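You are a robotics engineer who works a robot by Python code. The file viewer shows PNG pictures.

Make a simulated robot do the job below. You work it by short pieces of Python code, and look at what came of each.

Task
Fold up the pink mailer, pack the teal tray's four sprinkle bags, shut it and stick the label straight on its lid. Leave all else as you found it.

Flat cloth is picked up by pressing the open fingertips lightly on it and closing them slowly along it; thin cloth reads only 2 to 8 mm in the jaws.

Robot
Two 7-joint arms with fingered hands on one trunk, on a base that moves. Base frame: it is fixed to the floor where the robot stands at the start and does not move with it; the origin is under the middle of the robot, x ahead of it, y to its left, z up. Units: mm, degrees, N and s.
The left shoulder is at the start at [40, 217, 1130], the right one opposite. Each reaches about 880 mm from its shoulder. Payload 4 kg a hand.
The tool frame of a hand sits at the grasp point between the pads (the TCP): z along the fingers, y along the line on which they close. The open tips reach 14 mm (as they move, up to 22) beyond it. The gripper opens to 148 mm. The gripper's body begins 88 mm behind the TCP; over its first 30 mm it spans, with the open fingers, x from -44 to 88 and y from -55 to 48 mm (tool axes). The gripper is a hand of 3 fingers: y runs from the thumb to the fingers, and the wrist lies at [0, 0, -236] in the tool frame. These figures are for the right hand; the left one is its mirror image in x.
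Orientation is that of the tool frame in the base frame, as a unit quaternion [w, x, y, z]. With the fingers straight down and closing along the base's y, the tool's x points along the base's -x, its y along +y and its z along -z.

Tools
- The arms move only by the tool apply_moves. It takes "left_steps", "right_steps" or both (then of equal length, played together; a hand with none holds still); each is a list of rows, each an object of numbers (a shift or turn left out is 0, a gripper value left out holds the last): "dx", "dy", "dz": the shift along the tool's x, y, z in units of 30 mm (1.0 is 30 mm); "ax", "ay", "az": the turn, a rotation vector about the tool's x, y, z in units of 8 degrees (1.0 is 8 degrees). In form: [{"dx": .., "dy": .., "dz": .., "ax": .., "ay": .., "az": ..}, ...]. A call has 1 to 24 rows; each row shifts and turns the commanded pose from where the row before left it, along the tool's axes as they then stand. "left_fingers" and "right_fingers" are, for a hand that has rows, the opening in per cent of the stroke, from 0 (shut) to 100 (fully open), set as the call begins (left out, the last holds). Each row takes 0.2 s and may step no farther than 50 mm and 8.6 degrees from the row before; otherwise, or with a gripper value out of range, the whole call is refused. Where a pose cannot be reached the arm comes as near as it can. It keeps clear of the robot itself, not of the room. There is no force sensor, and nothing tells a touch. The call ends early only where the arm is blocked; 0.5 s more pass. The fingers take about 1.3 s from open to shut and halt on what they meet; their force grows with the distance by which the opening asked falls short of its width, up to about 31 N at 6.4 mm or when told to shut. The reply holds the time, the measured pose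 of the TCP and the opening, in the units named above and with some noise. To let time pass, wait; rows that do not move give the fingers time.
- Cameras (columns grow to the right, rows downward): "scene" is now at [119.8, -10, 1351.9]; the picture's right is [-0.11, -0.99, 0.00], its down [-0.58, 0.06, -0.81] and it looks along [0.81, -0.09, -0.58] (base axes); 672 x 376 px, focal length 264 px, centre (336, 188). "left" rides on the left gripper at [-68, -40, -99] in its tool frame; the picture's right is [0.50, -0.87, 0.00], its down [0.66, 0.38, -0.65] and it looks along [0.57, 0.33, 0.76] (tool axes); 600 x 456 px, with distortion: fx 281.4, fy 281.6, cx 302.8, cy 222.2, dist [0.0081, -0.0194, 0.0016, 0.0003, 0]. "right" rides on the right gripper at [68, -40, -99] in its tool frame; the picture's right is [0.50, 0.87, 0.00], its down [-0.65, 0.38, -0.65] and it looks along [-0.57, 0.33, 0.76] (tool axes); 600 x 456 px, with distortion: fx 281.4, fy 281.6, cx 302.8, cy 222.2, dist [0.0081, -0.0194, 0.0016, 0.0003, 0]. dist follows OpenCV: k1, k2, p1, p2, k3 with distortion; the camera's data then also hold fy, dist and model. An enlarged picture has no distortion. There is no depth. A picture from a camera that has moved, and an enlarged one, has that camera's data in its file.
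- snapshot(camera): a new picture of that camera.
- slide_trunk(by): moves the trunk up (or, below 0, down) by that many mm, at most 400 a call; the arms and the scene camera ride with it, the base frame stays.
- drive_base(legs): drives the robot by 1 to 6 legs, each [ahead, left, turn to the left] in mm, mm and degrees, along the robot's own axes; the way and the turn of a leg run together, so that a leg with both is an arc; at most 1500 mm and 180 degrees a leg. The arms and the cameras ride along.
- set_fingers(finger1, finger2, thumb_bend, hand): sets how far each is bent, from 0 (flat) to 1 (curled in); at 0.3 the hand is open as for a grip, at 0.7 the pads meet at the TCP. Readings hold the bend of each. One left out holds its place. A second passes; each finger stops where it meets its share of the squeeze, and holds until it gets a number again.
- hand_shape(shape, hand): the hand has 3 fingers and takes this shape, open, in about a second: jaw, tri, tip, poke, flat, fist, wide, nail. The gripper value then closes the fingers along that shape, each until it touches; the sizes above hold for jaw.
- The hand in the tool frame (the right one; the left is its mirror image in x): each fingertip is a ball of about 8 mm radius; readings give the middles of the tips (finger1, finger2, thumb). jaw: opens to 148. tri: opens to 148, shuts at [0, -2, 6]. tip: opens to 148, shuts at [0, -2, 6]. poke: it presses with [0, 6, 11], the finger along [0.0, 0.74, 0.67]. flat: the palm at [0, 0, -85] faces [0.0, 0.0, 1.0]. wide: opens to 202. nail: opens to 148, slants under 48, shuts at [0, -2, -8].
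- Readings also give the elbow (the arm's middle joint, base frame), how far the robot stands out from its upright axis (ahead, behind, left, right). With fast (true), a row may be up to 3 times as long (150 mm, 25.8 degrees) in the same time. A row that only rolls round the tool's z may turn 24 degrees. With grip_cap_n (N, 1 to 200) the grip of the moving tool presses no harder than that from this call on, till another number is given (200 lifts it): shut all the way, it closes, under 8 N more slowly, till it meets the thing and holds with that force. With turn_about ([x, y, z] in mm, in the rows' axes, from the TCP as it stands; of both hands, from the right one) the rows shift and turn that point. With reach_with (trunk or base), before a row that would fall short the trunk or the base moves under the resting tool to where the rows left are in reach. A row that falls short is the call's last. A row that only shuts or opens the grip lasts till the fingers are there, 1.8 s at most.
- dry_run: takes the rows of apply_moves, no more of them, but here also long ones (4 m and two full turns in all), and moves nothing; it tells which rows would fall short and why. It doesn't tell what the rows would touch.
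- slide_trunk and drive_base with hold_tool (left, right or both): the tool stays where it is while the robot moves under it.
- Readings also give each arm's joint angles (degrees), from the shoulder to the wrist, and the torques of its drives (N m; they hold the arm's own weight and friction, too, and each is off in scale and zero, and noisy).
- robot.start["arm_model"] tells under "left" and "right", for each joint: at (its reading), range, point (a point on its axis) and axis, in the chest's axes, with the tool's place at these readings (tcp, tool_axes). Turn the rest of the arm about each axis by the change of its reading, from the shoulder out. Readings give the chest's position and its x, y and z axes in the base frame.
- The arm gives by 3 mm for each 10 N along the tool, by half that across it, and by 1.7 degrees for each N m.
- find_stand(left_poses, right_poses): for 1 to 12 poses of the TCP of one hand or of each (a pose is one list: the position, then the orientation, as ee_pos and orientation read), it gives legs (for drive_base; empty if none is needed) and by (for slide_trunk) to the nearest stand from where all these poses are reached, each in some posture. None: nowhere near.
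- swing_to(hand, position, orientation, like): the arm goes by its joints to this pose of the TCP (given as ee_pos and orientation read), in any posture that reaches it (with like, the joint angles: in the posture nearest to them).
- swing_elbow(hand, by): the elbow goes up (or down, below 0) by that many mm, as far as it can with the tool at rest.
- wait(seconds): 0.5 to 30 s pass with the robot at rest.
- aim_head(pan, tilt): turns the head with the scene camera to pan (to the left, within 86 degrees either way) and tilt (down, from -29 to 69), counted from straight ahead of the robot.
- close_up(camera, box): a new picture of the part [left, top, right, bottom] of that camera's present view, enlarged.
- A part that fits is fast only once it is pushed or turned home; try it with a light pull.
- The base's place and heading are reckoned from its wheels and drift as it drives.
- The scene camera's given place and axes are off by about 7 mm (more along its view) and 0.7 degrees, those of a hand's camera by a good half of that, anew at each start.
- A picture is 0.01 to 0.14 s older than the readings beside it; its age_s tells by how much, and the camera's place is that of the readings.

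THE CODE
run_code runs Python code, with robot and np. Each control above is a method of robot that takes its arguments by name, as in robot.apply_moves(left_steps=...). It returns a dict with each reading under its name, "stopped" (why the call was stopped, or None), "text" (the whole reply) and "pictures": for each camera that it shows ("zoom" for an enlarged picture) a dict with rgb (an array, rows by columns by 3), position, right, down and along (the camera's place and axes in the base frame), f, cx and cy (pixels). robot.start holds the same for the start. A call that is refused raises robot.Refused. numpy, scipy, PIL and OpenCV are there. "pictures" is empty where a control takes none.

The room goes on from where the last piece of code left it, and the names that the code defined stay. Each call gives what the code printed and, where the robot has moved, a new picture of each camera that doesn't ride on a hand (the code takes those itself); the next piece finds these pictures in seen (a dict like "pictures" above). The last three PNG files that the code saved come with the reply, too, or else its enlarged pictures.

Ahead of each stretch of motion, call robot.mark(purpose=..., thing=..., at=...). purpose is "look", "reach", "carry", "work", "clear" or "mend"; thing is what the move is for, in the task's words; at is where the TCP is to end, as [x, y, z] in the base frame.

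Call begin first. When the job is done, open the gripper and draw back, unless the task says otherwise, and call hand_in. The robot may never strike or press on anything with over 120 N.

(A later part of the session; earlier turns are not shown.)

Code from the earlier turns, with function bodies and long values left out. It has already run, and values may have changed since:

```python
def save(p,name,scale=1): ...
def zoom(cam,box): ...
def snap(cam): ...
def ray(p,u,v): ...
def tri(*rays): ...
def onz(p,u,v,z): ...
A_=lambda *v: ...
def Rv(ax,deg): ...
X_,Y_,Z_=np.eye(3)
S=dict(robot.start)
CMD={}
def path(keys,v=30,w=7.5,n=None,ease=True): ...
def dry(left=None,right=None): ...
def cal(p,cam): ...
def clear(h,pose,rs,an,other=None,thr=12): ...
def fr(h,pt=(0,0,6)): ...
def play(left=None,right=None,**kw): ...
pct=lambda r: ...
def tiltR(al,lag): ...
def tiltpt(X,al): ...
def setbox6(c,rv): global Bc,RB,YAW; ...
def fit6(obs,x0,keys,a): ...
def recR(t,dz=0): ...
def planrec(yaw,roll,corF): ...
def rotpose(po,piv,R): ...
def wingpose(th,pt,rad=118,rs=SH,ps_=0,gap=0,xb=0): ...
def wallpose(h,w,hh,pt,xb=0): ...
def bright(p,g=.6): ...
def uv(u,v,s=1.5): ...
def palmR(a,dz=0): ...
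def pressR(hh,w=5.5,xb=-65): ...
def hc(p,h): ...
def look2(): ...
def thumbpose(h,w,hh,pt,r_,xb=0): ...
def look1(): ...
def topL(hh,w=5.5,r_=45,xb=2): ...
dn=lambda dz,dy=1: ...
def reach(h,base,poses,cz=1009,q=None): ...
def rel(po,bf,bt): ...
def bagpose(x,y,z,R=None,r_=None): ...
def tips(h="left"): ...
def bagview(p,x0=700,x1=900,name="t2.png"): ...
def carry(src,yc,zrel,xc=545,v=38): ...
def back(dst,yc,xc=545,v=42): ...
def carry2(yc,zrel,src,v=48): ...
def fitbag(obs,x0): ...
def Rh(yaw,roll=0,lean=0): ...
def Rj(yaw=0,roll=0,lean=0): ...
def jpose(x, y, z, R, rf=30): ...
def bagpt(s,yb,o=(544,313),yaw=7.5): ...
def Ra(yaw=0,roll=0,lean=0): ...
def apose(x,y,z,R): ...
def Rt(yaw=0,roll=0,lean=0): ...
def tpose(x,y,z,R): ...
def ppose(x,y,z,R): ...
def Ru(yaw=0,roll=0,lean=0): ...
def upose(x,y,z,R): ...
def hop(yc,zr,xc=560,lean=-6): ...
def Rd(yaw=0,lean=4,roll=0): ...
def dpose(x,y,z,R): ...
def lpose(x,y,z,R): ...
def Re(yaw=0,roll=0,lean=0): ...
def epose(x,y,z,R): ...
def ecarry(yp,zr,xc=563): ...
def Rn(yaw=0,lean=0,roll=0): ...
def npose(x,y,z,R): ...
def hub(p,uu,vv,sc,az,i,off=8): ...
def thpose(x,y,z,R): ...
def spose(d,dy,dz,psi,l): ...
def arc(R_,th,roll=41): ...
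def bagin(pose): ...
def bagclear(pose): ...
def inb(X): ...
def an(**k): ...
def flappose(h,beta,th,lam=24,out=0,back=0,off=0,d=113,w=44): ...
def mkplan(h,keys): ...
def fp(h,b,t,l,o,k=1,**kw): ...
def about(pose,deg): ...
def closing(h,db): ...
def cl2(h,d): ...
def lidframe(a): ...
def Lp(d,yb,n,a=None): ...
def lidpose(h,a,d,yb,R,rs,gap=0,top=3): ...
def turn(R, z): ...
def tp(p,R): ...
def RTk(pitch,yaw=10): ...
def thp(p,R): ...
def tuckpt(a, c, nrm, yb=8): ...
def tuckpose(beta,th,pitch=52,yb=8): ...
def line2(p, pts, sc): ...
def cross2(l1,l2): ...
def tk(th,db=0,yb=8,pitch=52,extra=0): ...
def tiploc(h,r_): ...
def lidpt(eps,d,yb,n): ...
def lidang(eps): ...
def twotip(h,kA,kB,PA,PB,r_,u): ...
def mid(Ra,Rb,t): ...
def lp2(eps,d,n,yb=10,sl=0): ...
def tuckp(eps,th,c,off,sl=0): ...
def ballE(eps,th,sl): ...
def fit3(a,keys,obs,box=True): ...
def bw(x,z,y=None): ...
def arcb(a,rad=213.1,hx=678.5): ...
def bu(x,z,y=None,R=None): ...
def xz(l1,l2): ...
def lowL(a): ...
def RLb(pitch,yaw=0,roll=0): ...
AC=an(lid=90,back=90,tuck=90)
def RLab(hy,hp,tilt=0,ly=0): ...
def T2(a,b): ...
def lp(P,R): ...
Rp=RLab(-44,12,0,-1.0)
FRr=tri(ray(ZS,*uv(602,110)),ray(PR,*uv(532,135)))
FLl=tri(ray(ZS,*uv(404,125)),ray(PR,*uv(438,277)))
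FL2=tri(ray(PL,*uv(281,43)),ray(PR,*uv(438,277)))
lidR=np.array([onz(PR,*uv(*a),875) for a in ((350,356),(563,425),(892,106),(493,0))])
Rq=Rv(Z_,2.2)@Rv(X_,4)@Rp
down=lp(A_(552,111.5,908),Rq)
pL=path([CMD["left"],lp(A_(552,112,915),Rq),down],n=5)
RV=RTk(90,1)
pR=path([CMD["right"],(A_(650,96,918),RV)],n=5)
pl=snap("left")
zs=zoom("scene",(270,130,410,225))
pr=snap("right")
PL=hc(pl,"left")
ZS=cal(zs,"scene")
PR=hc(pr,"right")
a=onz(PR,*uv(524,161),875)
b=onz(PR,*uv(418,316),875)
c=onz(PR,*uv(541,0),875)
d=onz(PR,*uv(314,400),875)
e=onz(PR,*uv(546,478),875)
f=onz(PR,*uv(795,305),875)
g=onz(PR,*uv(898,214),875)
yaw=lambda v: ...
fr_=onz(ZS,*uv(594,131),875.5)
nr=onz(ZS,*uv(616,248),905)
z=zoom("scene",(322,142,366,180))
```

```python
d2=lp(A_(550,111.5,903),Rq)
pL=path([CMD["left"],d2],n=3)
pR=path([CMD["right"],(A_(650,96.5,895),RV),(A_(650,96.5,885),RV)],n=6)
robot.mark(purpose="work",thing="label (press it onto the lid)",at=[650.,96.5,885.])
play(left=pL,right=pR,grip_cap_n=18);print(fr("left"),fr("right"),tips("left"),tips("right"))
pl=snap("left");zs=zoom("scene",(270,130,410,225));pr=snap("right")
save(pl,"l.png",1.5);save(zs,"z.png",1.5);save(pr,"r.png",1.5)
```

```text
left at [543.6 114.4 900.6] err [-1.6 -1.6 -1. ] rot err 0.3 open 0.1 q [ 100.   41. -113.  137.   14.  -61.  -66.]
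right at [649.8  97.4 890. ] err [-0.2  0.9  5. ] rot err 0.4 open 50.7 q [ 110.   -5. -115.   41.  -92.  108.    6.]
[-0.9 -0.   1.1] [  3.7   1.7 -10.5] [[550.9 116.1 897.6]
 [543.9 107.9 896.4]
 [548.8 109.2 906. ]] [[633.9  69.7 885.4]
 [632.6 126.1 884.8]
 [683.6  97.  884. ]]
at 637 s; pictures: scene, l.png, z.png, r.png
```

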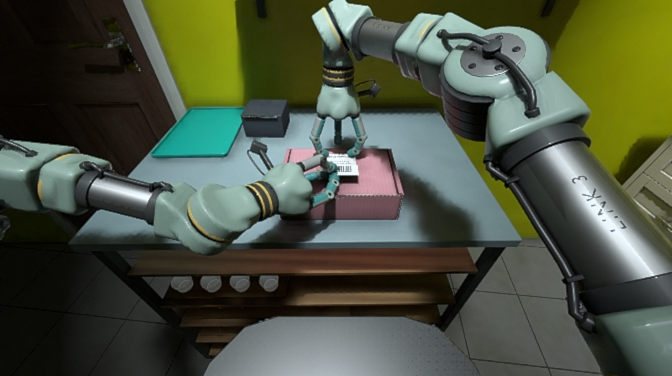

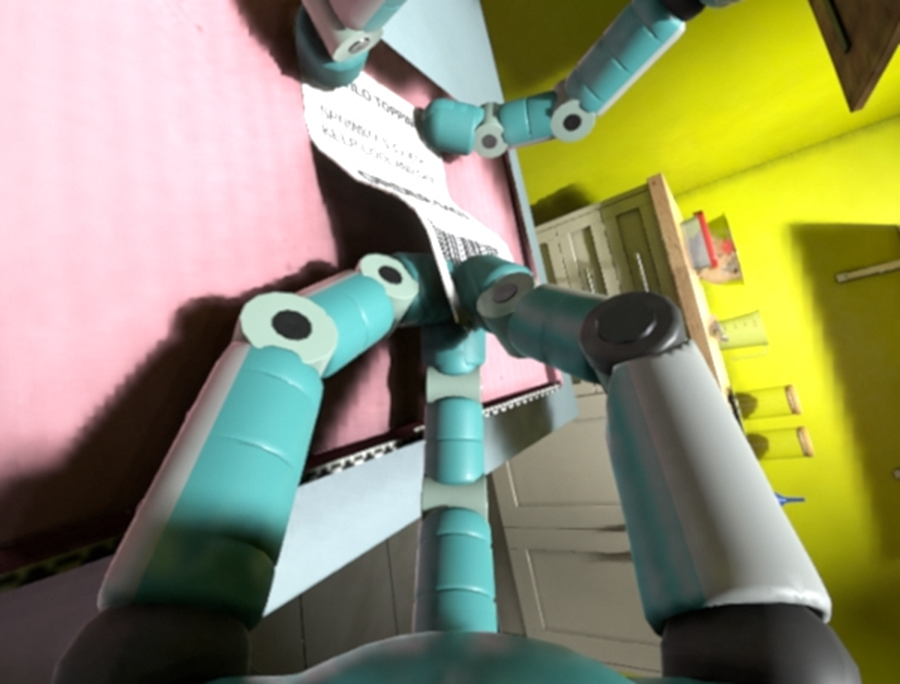

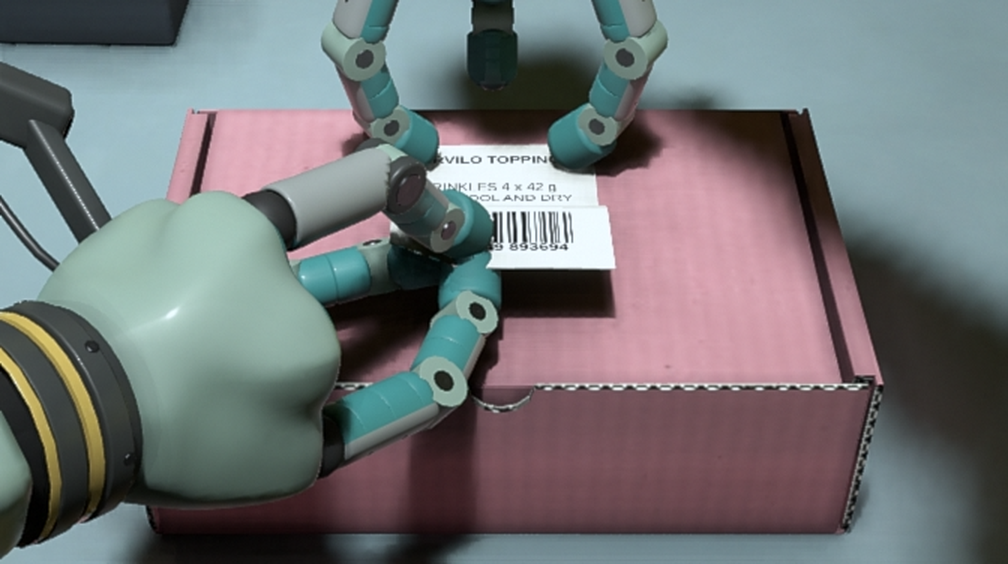

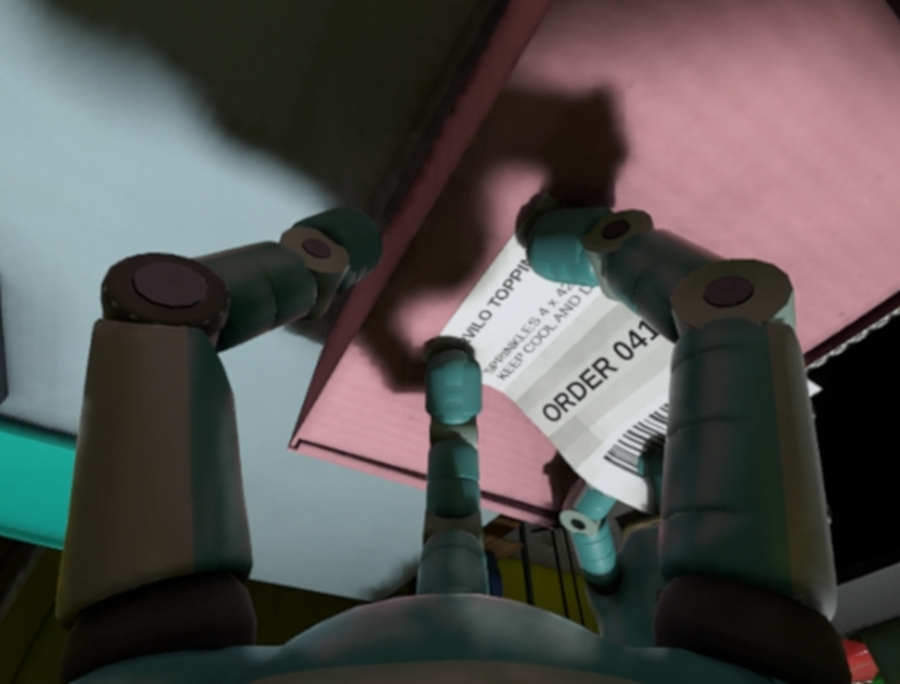

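```python
Rw=Rv(Z_,-6)@Rq
pL=[lp(A_(550,111.5,904),Rq),lp(A_(549,111.5,905),Rq)]+path([lp(A_(549,111.5,905),Rq),lp(A_(527,116,905),Rv(Z_,-3)@Rq),lp(A_(503,126,906),Rw)],v=12)
for i,p in enumerate(pL): print(i,p[0].round(0),clear("left",p,(19,)*3,AC,thr=12))
r=dry(left=pL);assert "every row is in reach" in r["text"]
robot.mark(purpose="clear",thing="label",at=[float(v) for v in pL[-1][0]])
play(left=pL,lf=pct(19),grip_cap_n=18);print(fr("left"),fr("right"),tips("left"),tips("right"))
pl=snap("left");zs=zoom("scene",(270,130,410,225));pr=snap("right")
save(pl,"l.png",1.5);save(zs,"z.png",1.5);save(pr,"r.png",1.5)
```

```text
0 [545. 116. 903.] front:3(f2m) lid:2(f2d) tuck:4(f2m)
1 [544. 116. 904.] front:5(f2m) lid:3(f2d) tuck:5(f2m)
2 [539. 117. 904.] front:5(f2m) lid:3(f2d) tuck:5(f2m)
3 [530. 119. 904.] front:4(f2d) lid:4(f2d) tuck:5(f2d)
4 [521. 121. 904.] front:5(f2d) lid:5(f1K) tuck:6(f2T)
5 [512. 125. 904.] front:6(f2T) lid:5(f1K) tuck:6(f1K)
6 [503. 129. 904.] front:6(f1K) lid:7(f1d) tuck:8(f1K)
7 [499. 131. 905.] front:7(f1K) lid:7(f1d) tuck:8(f1d)
every row is in reach
left fingertips at the last pose, as now bent (base frame): [[504.0, 132.0, 900.0], [495.0, 125.0, 899.0], [501.0, 125.0, 909.0]]
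left at [495.8 131.6 905.7] err [-2.9  0.6  1.1] rot err 0.3 open 23.1 q [ 101.   48. -115.  144.   10.  -54.  -71.]
right at [650.3  98.  889.5] err [0.3 1.5 4.5] rot err 0.4 open 48.0 q [ 110.   -5. -115.   40.  -92.  108.    5.]
[0.  1.8 0.3] [  5.2   2.1 -10.8] [[510.7 140.8 896.1]
 [486.4 117.5 894. ]
 [501.5 123.3 923.1]] [[634.2  69.4 883.7]
 [633.3 126.1 883.6]
 [684.1  97.7 883.4]]
at 639 s; pictures: scene, l.png, z.png, r.png
```

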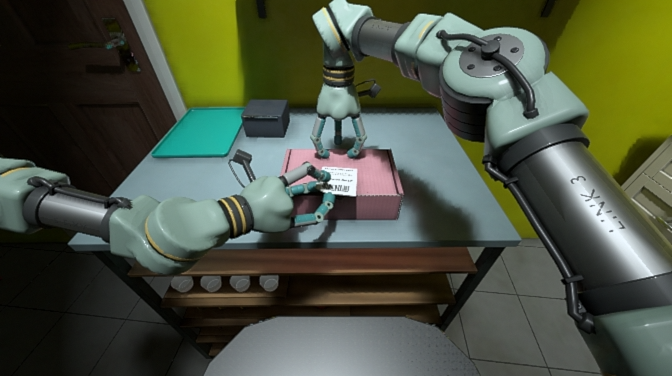

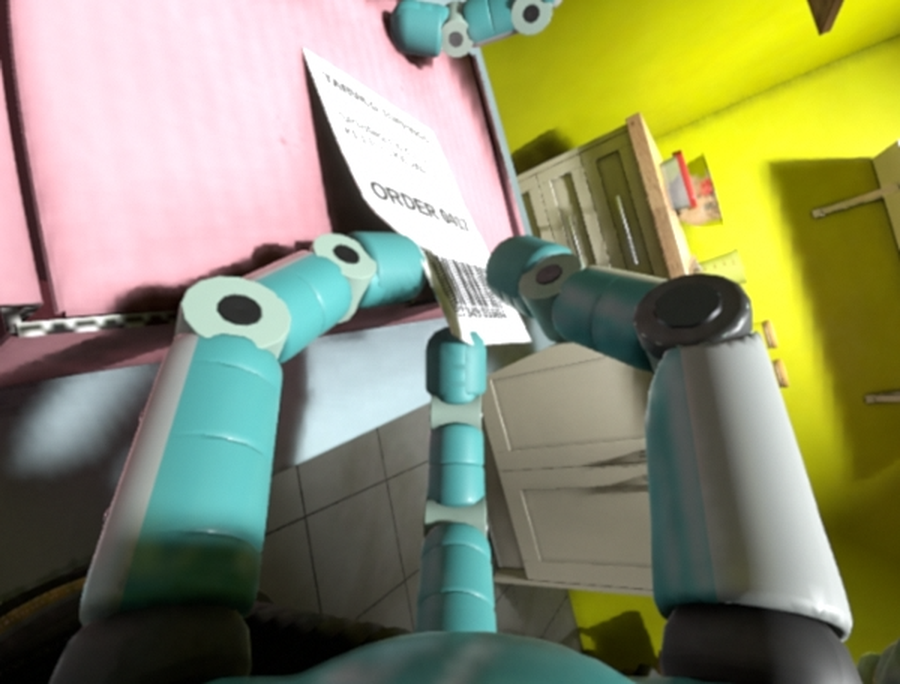

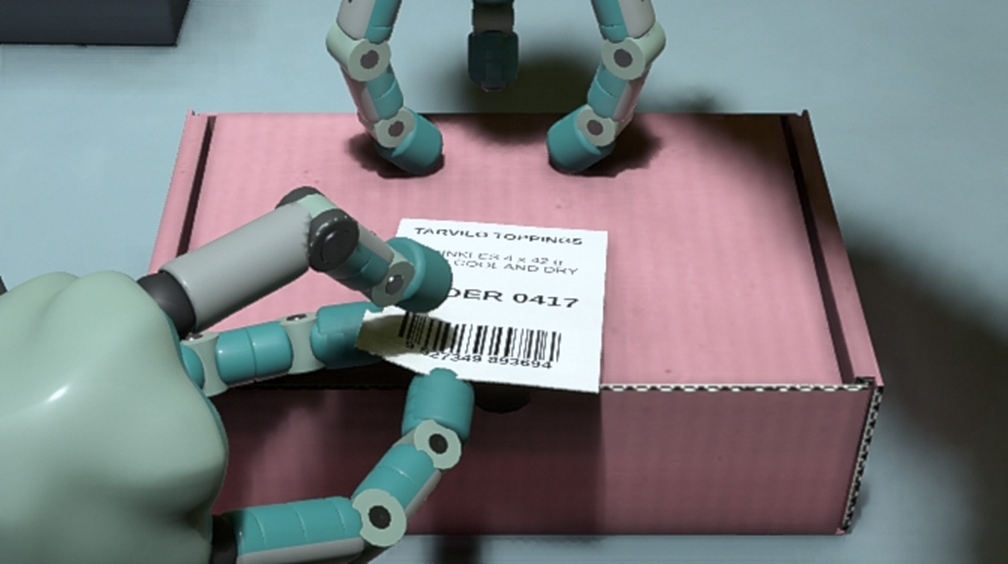

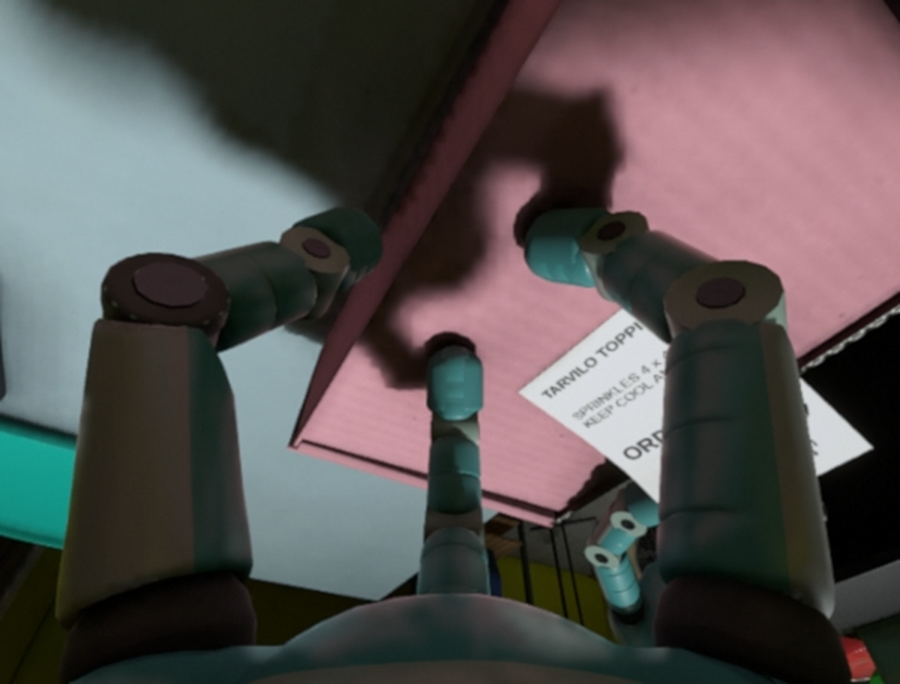

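```python
z=zoom("left",(240,130,380,270));save(bright(z,1.3),"l.png",1.6)
z2=zoom("scene",(312,164,362,208));save(z2,"z.png",1.4)
z3=zoom("right",(330,190,600,400));save(bright(z3,.8),"r.png",1.6);print(S["left_fingertips"])
```

```text
[[-16.8, 9.3, 5.4], [16.9, 9.5, 7.0], [0.3, -19.4, 5.3]]
at 639 s; pictures: l.png, z.png, r.png
```

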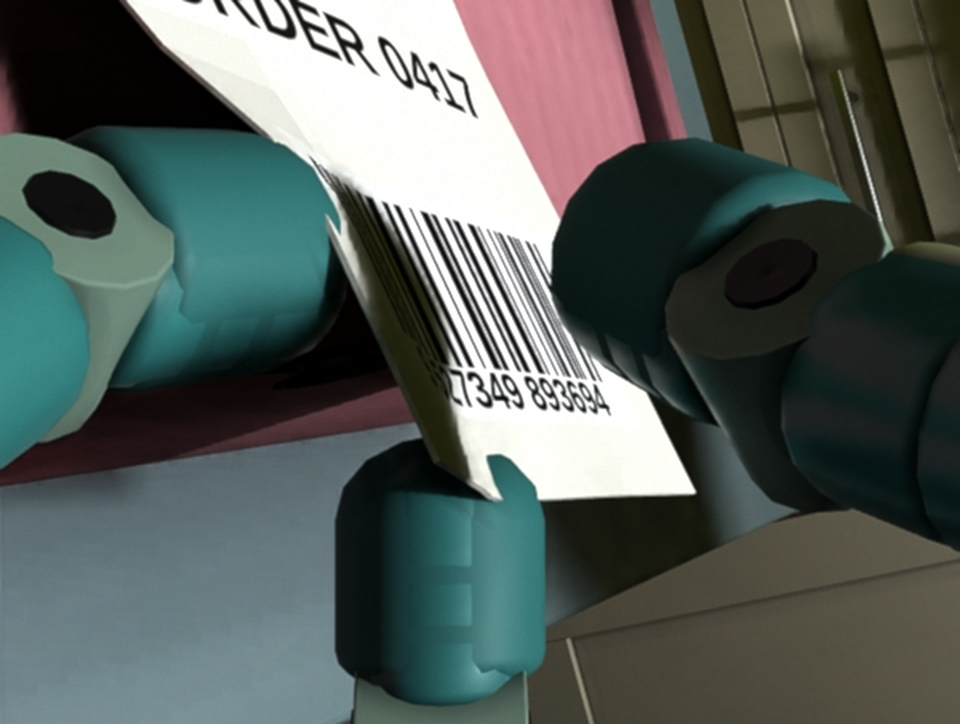

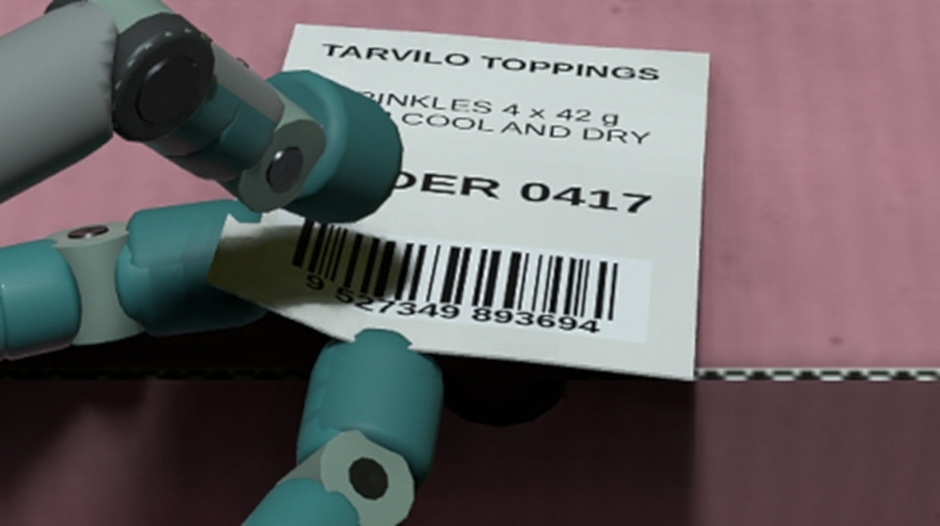

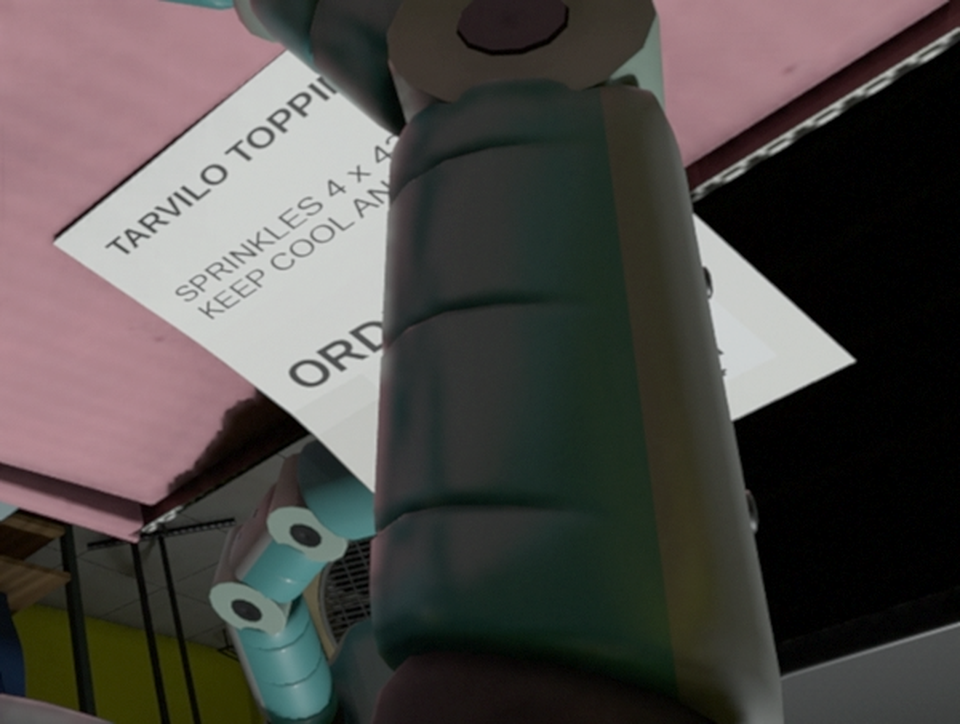

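```python
PL=hc(pl,"left");ZS=cal(zs,"scene");PR=hc(pr,"right")
def corners(ZS,PR,PL,sc,rr,ll):
    out={}
    for k in sc:
        rays=[ray(ZS,*uv(*sc[k]))]+([ray(PR,*uv(*rr[k]))] if k in rr else [])+([ray(PL,*uv(*ll[k]))] if k in ll else [])
        out[k]=tri(*rays);print(k,out[k][0],np.round(out[k][1],1))
    return out
C=corners(ZS,PR,PL,{"FL":(401,218),"FR":(608,231),"NR":(599,392),"NL":(356,345)},{"FL":(519,392),"NR":(874,448)},{"FL":(304,49),"FR":(428,130),"NR":(530,343),"NL":(452,334)})
print(tips("left"))
```

```text
FL [598.8 131.7 874.3] [1.9 0.7 2. ]
FR [592.   57.2 873.1] [1.5 1.5]
NR [480.4  68.8 898.2] [0.8 2.2 2.6]
NL [490.3 141.3 909.1] [1.1 1.1]
[[510.7 140.8 896.1]
 [486.4 117.5 894. ]
 [501.5 123.3 923.1]]
at 639 s; pictures: none, as the robot has not moved
```

```python
def rig(pose,piv,deg,sh):
    R=Rv(Z_,deg);return piv+R@(pose[0]-piv)+sh,R@pose[1]
piv=A_(595.4,94.5,874);Lc0=CMD["left"]
tgt=rig(Lc0,piv,5.2,A_(49,2,2));print(tgt[0])
pL=[Lc0]+path([Lc0,rig(Lc0,piv,1,A_(6,0,9)),rig(Lc0,piv,4.5,A_(42,2,10)),tgt],v=9)
pR=path([CMD["right"],(A_(650,96.5,922),RV)],n=3)
print(clear("left",tgt,(19,)*3,AC,thr=12))
robot.mark(purpose="mend",thing="label (back to the lid's middle)",at=[float(v) for v in tgt[0]])
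play(left=pL,right=pR);print(fr("left"),fr("right"),tips("left"),tips("right"))
pl=snap("left");zs=zoom("scene",(270,130,410,225));pr=snap("right")
save(pl,"l.png",1.5);save(zs,"z.png",1.5);save(pr,"r.png",1.5)
```

```text
[544.8 124.1 906.6]
front:7(f2m) lid:6(f2d) tuck:8(f2m)
left at [543.5 123.2 905.2] err [-1.3 -0.9 -1.4] rot err 0.6 open 22.9 q [ 102.   44. -115.  137.   12.  -56.  -68.]
right at [651.5  96.2 920.5] err [ 1.5 -0.3 -1.5] rot err 0.4 open 49.7 q [ 112.   -6. -116.   38.  -92.  112.    1.]
[-0.1  1.3  0.1] [2.2 2.4 1.1] [[557.6 133.6 895.6]
 [535.  109.9 893.2]
 [549.9 115.4 922.6]] [[634.7  66.9 915.3]
 [634.6 124.8 914.2]
 [685.3  95.9 914.5]]
at 642 s; pictures: scene, l.png, z.png, r.png
```

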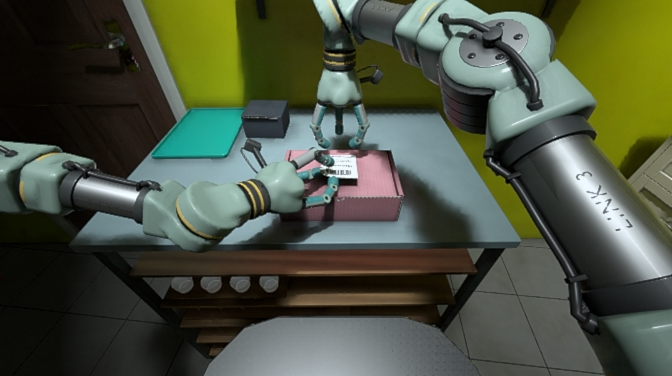

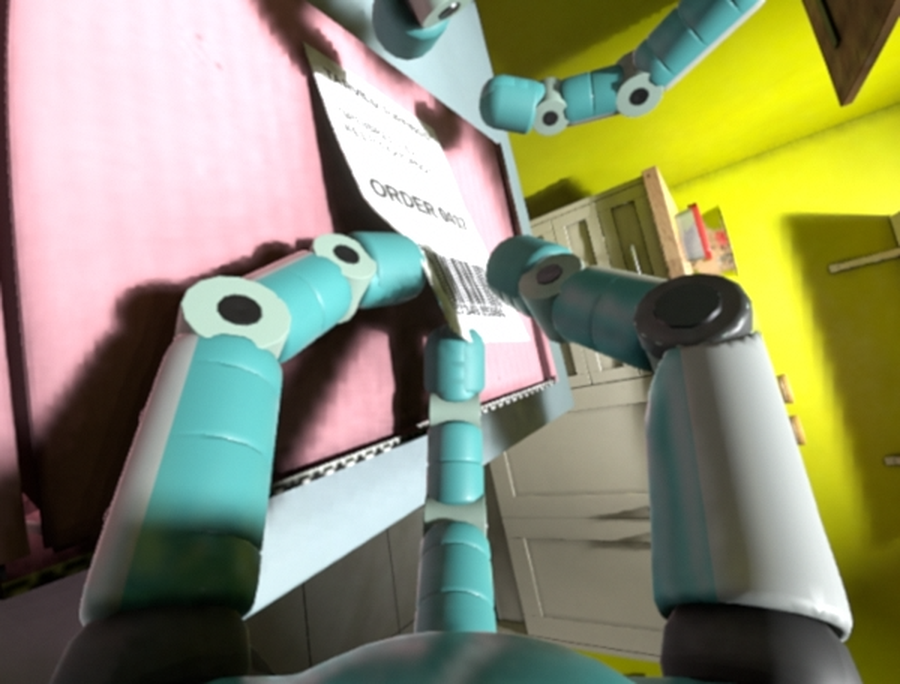

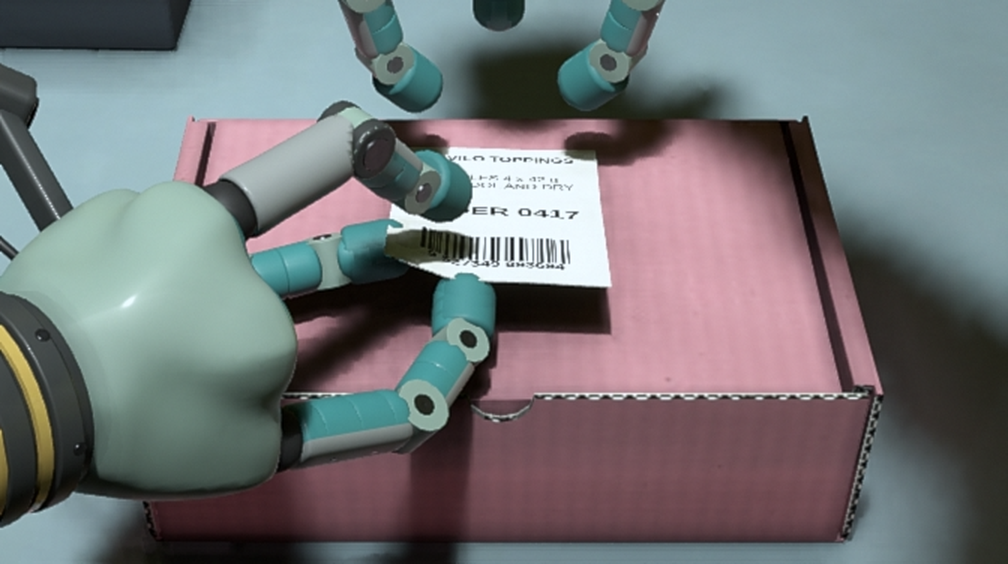

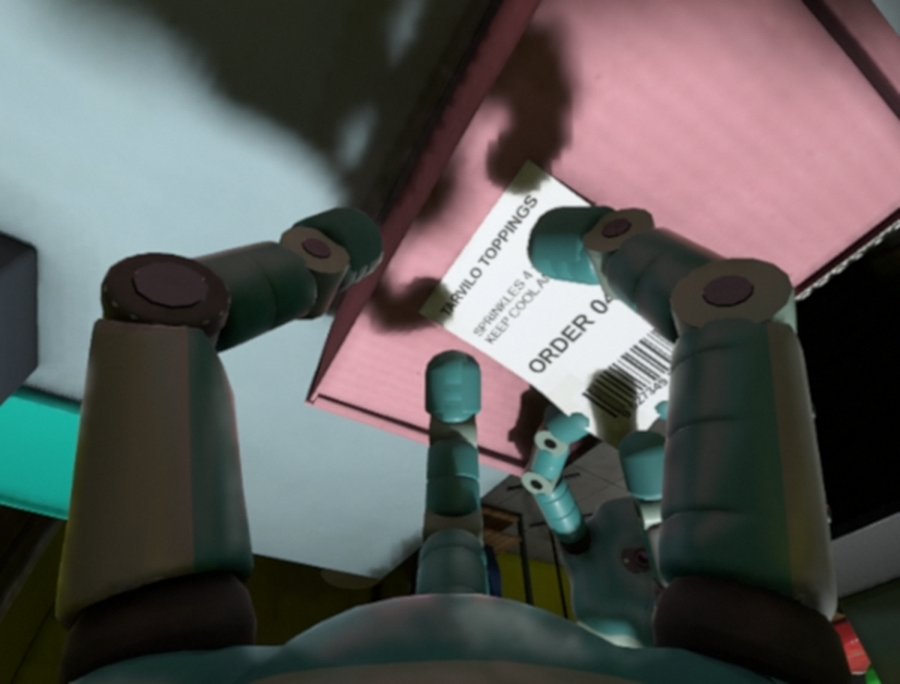

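```python
PL=hc(pl,"left");ZS=cal(zs,"scene");PR=hc(pr,"right")
a=onz(PR,*uv(529,161),875);b=onz(PR,*uv(420,313),875);c=onz(PR,*uv(541,0),875);d=onz(PR,*uv(316,395),875)
print(a,b,"label far",yaw(b-a)-90,"lid back",yaw(d-c)-90,c,d)
C=corners(ZS,PR,PL,{"FR":(595,150),"NR":(610,287),"NL":(387,250)},{"FR":(529,161)},{"NR":(530,343),"NL":(452,334)})
Lc=np.array([onz(ZS,*uv(*a),875) for a in ((840,392),(787,121),(215,121))]);print(Lc,yaw(Lc[2]-Lc[1])-90,yaw(Lc[1]-Lc[0]))
print(onz(ZS,*uv(595,150),875.5),onz(ZS,*uv(446,149),875.5),onz(ZS,*uv(610,287),898))
```

```text
[641.9  59.8 875. ] [643.7 135.1 875. ] label far -1.4052997509045753 lid back -0.20375113355106578 [664.7  24.1 875. ] [665.3 209.5 875. ]
FR [641.9  59.4 875.3] [0.3 0.3]
NR [531.1  61.8 900.9] [1.3 1.3]
NL [536.9 134.  910.8] [0.2 0.2]
[[506.7 -11.9 875. ]
 [661.3 -18.2 875. ]
 [663.6 208.7 875. ]] -0.5750011289549661 -2.3013083721033722
[641.5  59.2 875.5] [642.8 116.8 875.5] [532.7  61.9 898. ]
at 642 s; pictures: none, as the robot has not moved
```

```python
tgt=rig(CMD["left"],A_(590,97,880),0.9,A_(1,0,-3))
def dab(x,y=96.5,z=884): return (A_(x+16.5,y,z),RV)
pR=path([CMD["right"],dab(633,z=896),dab(633)],n=5)+[dab(633)]*3+[dab(632,z=897),dab(621,z=903),dab(611,z=897),dab(611,z=890),dab(611)]+[dab(611)]*3+[dab(610,z=896),dab(600,z=906)]
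pL=path([CMD["left"],tgt],n=2)
robot.mark(purpose="work",thing="label (press it onto the lid)",at=[float(v) for v in dab(611)[0]])
play(left=pL,right=pR);print(fr("left"),fr("right"),tips("left"),tips("right"))
pl=snap("left");zs=zoom("scene",(270,130,410,225));pr=snap("right")
save(pl,"l.png",1.5);save(zs,"z.png",1.5);save(pr,"r.png",1.5)
```

```text
left at [543.2 124.2 904.2] err [-2.2  0.8  0.6] rot err 0.6 open 22.9 q [ 101.   43. -114.  137.   13.  -58.  -67.]
right at [617.2  96.3 905.6] err [ 0.7 -0.2 -0.4] rot err 0.2 open 49.0 q [ 114.    2. -112.   58.  -92.  104.   17.]
[-0.7  2.5  0.3] [ 1.   1.8 -0.1] [[557.1 134.8 894.5]
 [535.2 110.  893.2]
 [549.8 116.6 921.6]] [[599.8  66.9 899.6]
 [600.6 124.3 900.3]
 [651.   96.1 899.6]]
at 646 s; pictures: scene, l.png, z.png, r.png
```

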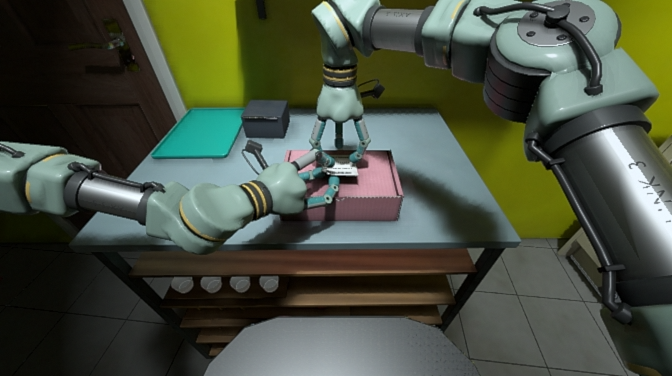

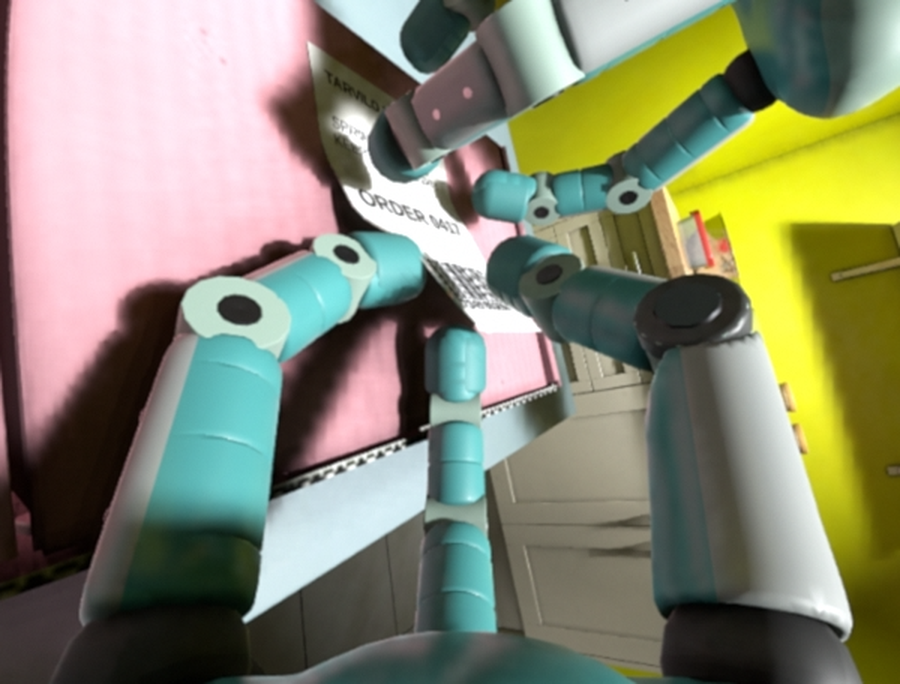

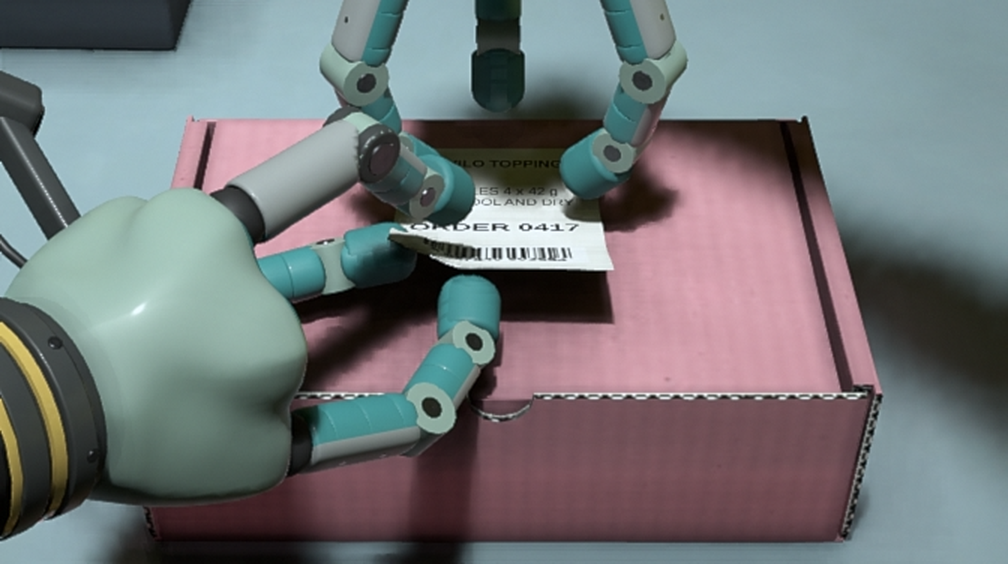

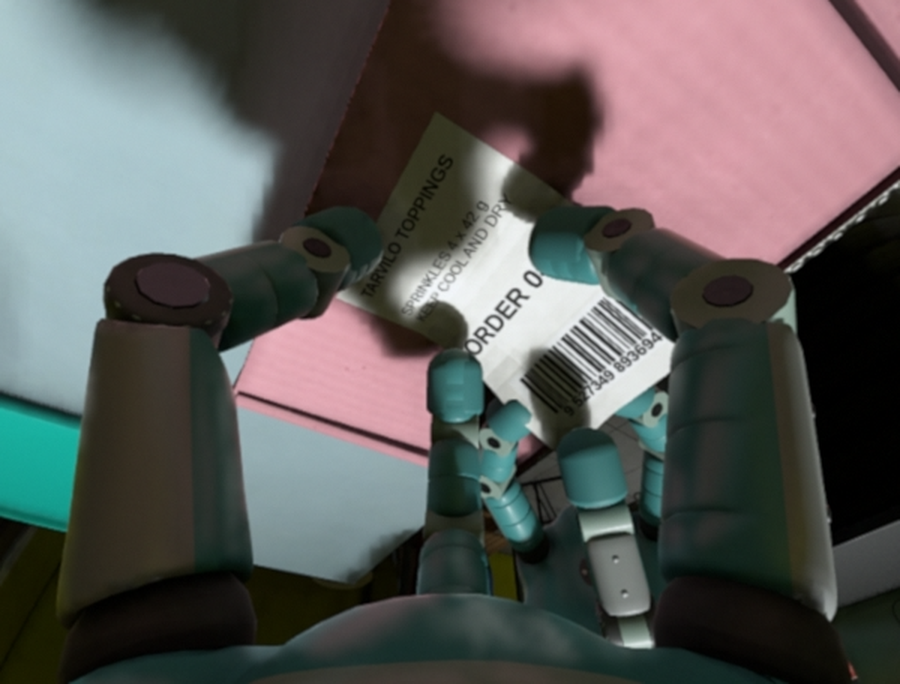

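```python
Lc0=CMD["left"]
pR=[dab(598,z=897),dab(598,z=890),dab(598)]
pL=[Lc0]*3+path([Lc0,(Lc0[0]+A_(-6,16,0),Lc0[1]),(Lc0[0]+A_(-18,46,4),Lc0[1])],v=9)
for p in pL[3:]: print(clear("left",p,(19,)*3,AC,other=("right",dab(598),(33,)*3),thr=6))
robot.mark(purpose="clear",thing="label",at=[float(v) for v in pL[-1][0]])
play(left=pL,right=pR);print(fr("left"),fr("right"),tips("left"),tips("right"))
pl=snap("left");zs=zoom("scene",(270,130,410,225));pr=snap("right")
save(pl,"l.png",1.5);save(zs,"z.png",1.5);save(pr,"r.png",1.5)
```

```text
front:5(f2m) lid:3(f2d) tuck:5(f2m) hand:13(f1T/f2m)
front:5(f2m) lid:3(f2d) tuck:5(f2m) hand:17(f1T/f2m)
front:5(f2m) lid:4(f2d) tuck:5(f2m) iL:5(f1K) hand:20(thT/f2K)
front:5(f2m) lid:4(f2d) tuck:5(f2d) oL:5(f1K) iL:4(f1K) hand:21(thT/f2K)
lid:5(f2d) oL:5(f1K) hand:24(thT/f2K)
hand:28(thT/f2K)
hand:31(thT/f2K)
left at [525.7 169.2 906.4] err [-1.7 -0.2 -1.2] rot err 0.6 open 22.9 q [ 102.   52. -116.  142.   10.  -52.  -70.]
right at [615.2  96.8 889.6] err [0.7 0.3 5.6] rot err 0.6 open 50.2 q [ 112.    2. -112.   60.  -92.  101.   19.]
[-1.3  2.7  0.4] [  1.7   1.1 -13.2] [[539.6 179.8 896.8]
 [517.7 155.  895.4]
 [532.2 161.6 923.8]] [[599.6  68.  883.6]
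 [597.6 126.4 883.5]
 [649.   96.8 883.9]]
at 649 s; pictures: scene, l.png, z.png, r.png
```

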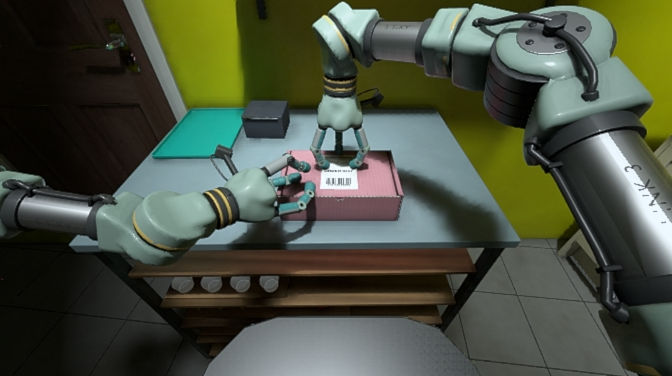

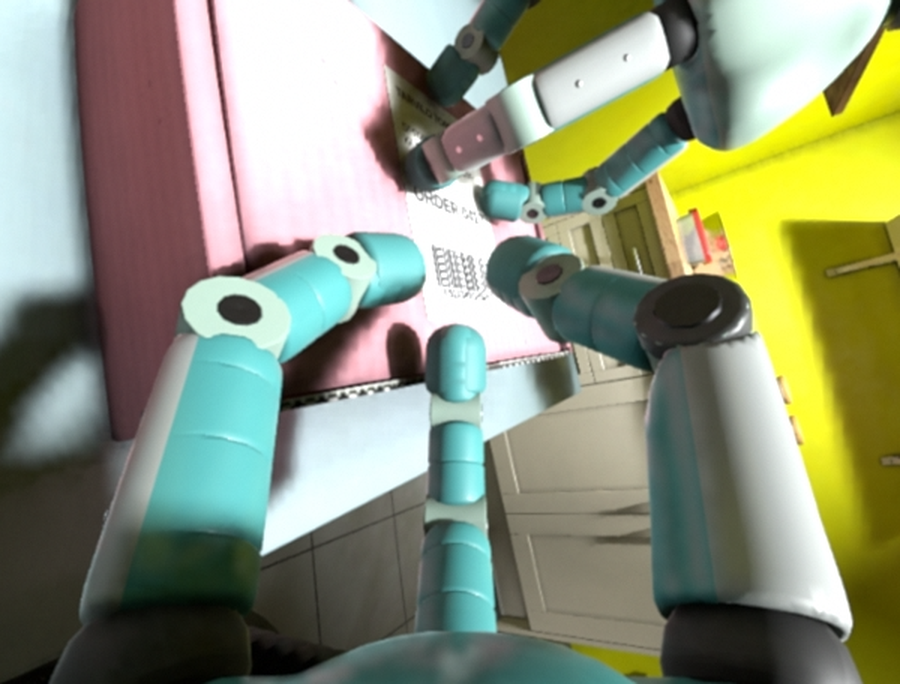

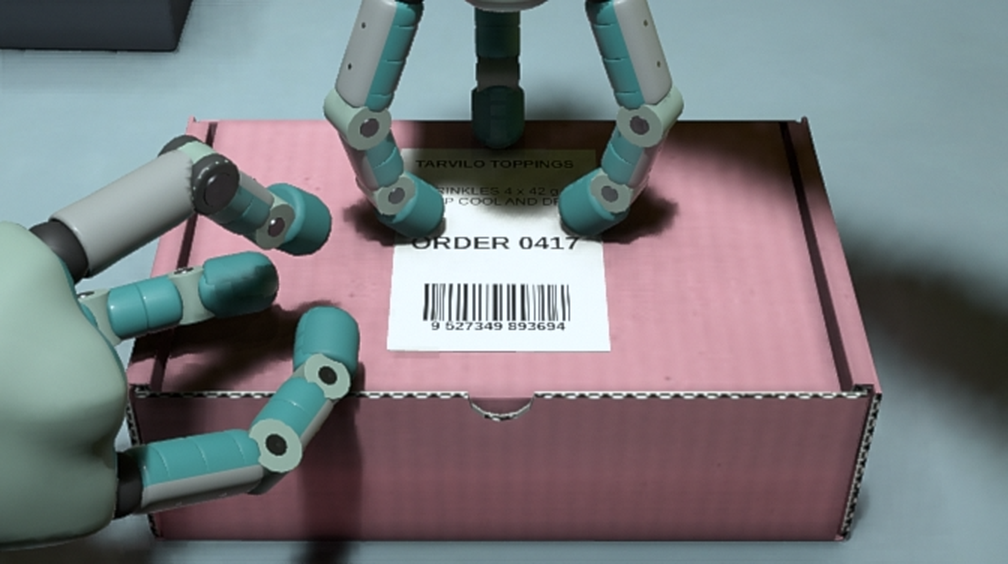

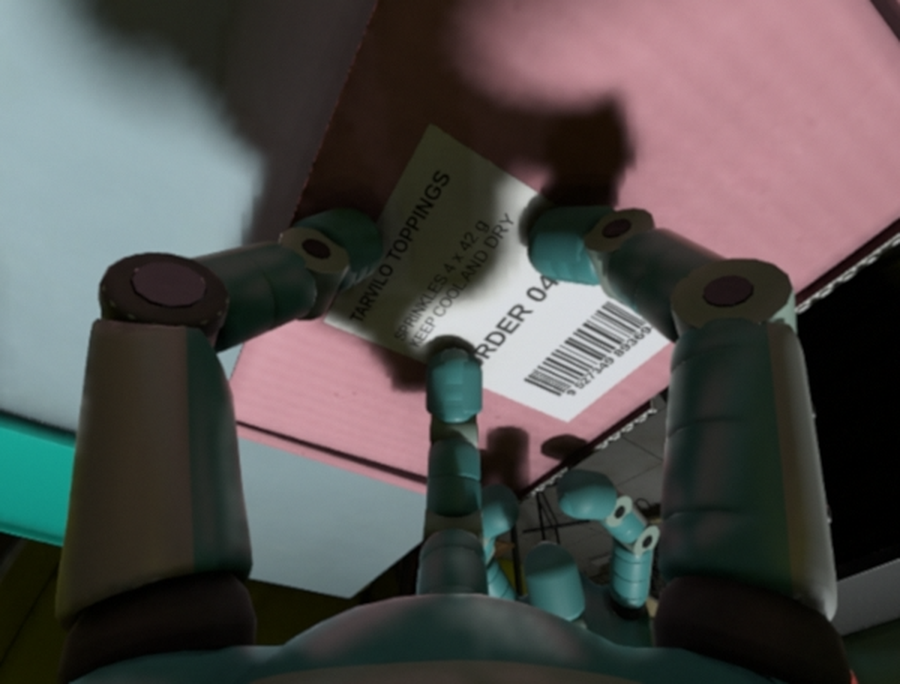

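```python
def dabs(x_from,xs,zs_=None):
    out=[];xp=x_from
    for i,x in enumerate(xs):
        z=884 if zs_ is None else zs_[i]
        out+=[dab(xp-1,z=895),dab((xp+x)/2,z=900),dab(x,z=894),dab(x,z=z),dab(x,z=z),dab(x,z=z)];xp=x
    return out
Lc0=CMD["left"];Lrest=(A_(530,370,975),Rv(Z_,8)@Lc0[1])
pLa=path([Lc0,(Lc0[0]+A_(4,40,25),Lc0[1]),(A_(532,300,962),Rv(Z_,5)@Lc0[1])],v=22)
pRa=dabs(598,(578,557,537))
r=dry(left=pLa+[Lrest],right=pRa);assert "every row is in reach" in r["text"]
robot.mark(purpose="work",thing="label (press it down all over)",at=[float(v) for v in dab(537)[0]])
play(left=pLa,right=pRa,quiet=True);print(fr("right"),tips("right"))
pRb=dabs(537,(515,490),(884,886));pLb=path([CMD["left"],Lrest],v=18)
play(left=pLb,right=pRb,lf=75);print(fr("right"),tips("right"))
pr=snap("right");save(pr,"r.png",1.5)
```

```text
every row is in reach
left fingertips at the last pose, as now bent (base frame): [[541.0, 382.0, 965.0], [522.0, 355.0, 963.0], [536.0, 363.0, 991.0]]
right fingertips at the last pose, as now bent (base frame): [[538.0, 68.0, 878.0], [537.0, 125.0, 878.0], [587.0, 97.0, 878.0]]
[-0.   1.7 -6.9] [[542.   75.4 883.4]
 [541.  119.1 883.2]
 [581.9  97.8 884.2]]
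left at [527.  368.8 975.5] err [-3.  -1.2  0.5] rot err 0.6 open 108.9 q [ 132.   87. -128.  134.   63.  -23. -138.]
right at [506.8  97.  888. ] err [0.3 0.5 2. ] rot err 0.1 open 48.5 q [ 116.   11. -106.   92.  -93.   95.   45.]
[ 0.9  1.7 -1.7] [[490.2  67.7 882.2]
 [491.2 125.  882. ]
 [539.   97.  881.9]]
at 656 s; pictures: scene, r.png
```

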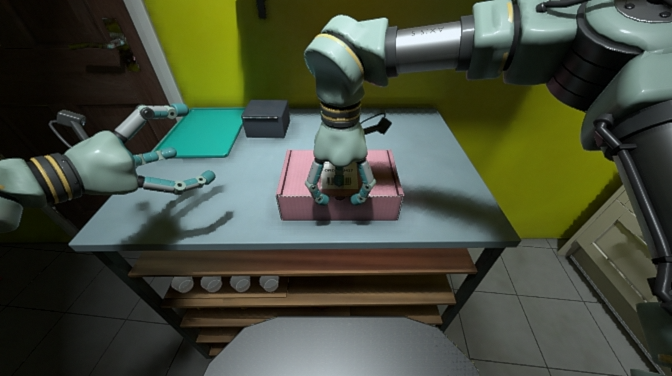

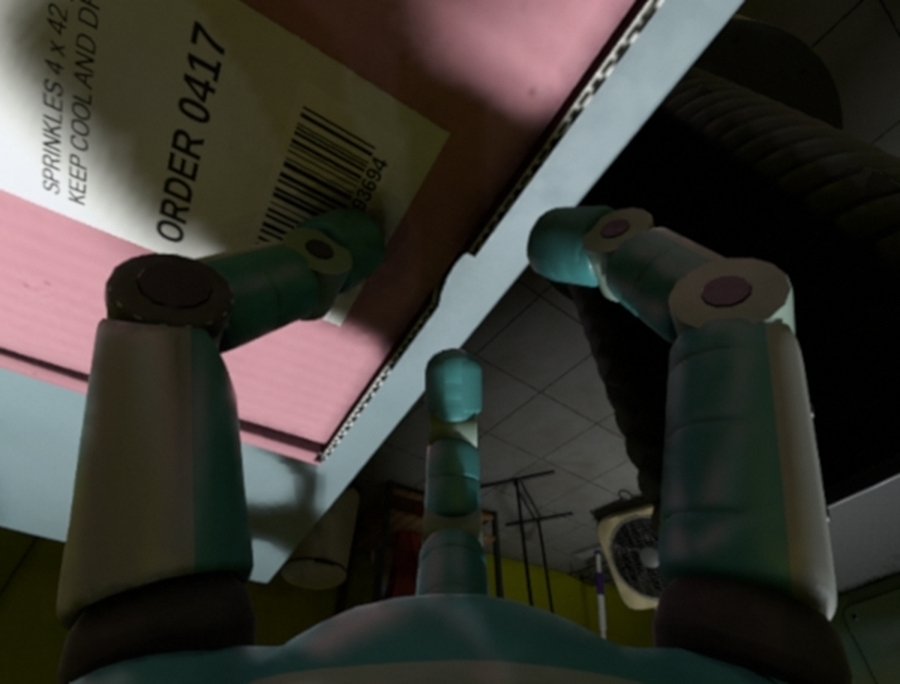

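```python
pR=[dab(490,z=882)]*3+path([dab(490,z=882),dab(490,z=905),dab(492,y=80,z=945)],v=22)
robot.mark(purpose="clear",thing="label",at=[float(v) for v in pR[-1][0]])
play(right=pR)
pr=snap("right");save(bright(pr,.8),"r.png",1.5)
zl=zoom("left",(330,200,600,456));pl=snap("left");save(pl,"l.png",1.5)
zs=zoom("scene",(270,140,410,230));save(zs,"z.png",1.5)
```

```text
left at [527.1 368.7 975.5] err [-2.9 -1.3  0.5] rot err 0.6 open 108.9 q [ 132.   87. -128.  134.   63.  -23. -138.]
right at [507.3  79.6 941.8] err [-1.2 -0.4 -3.2] rot err 0.2 open 49.4 q [ 122.   13. -105.   89.  -90.  101.   38.]
at 659 s; pictures: scene, r.png, l.png, z.png
```

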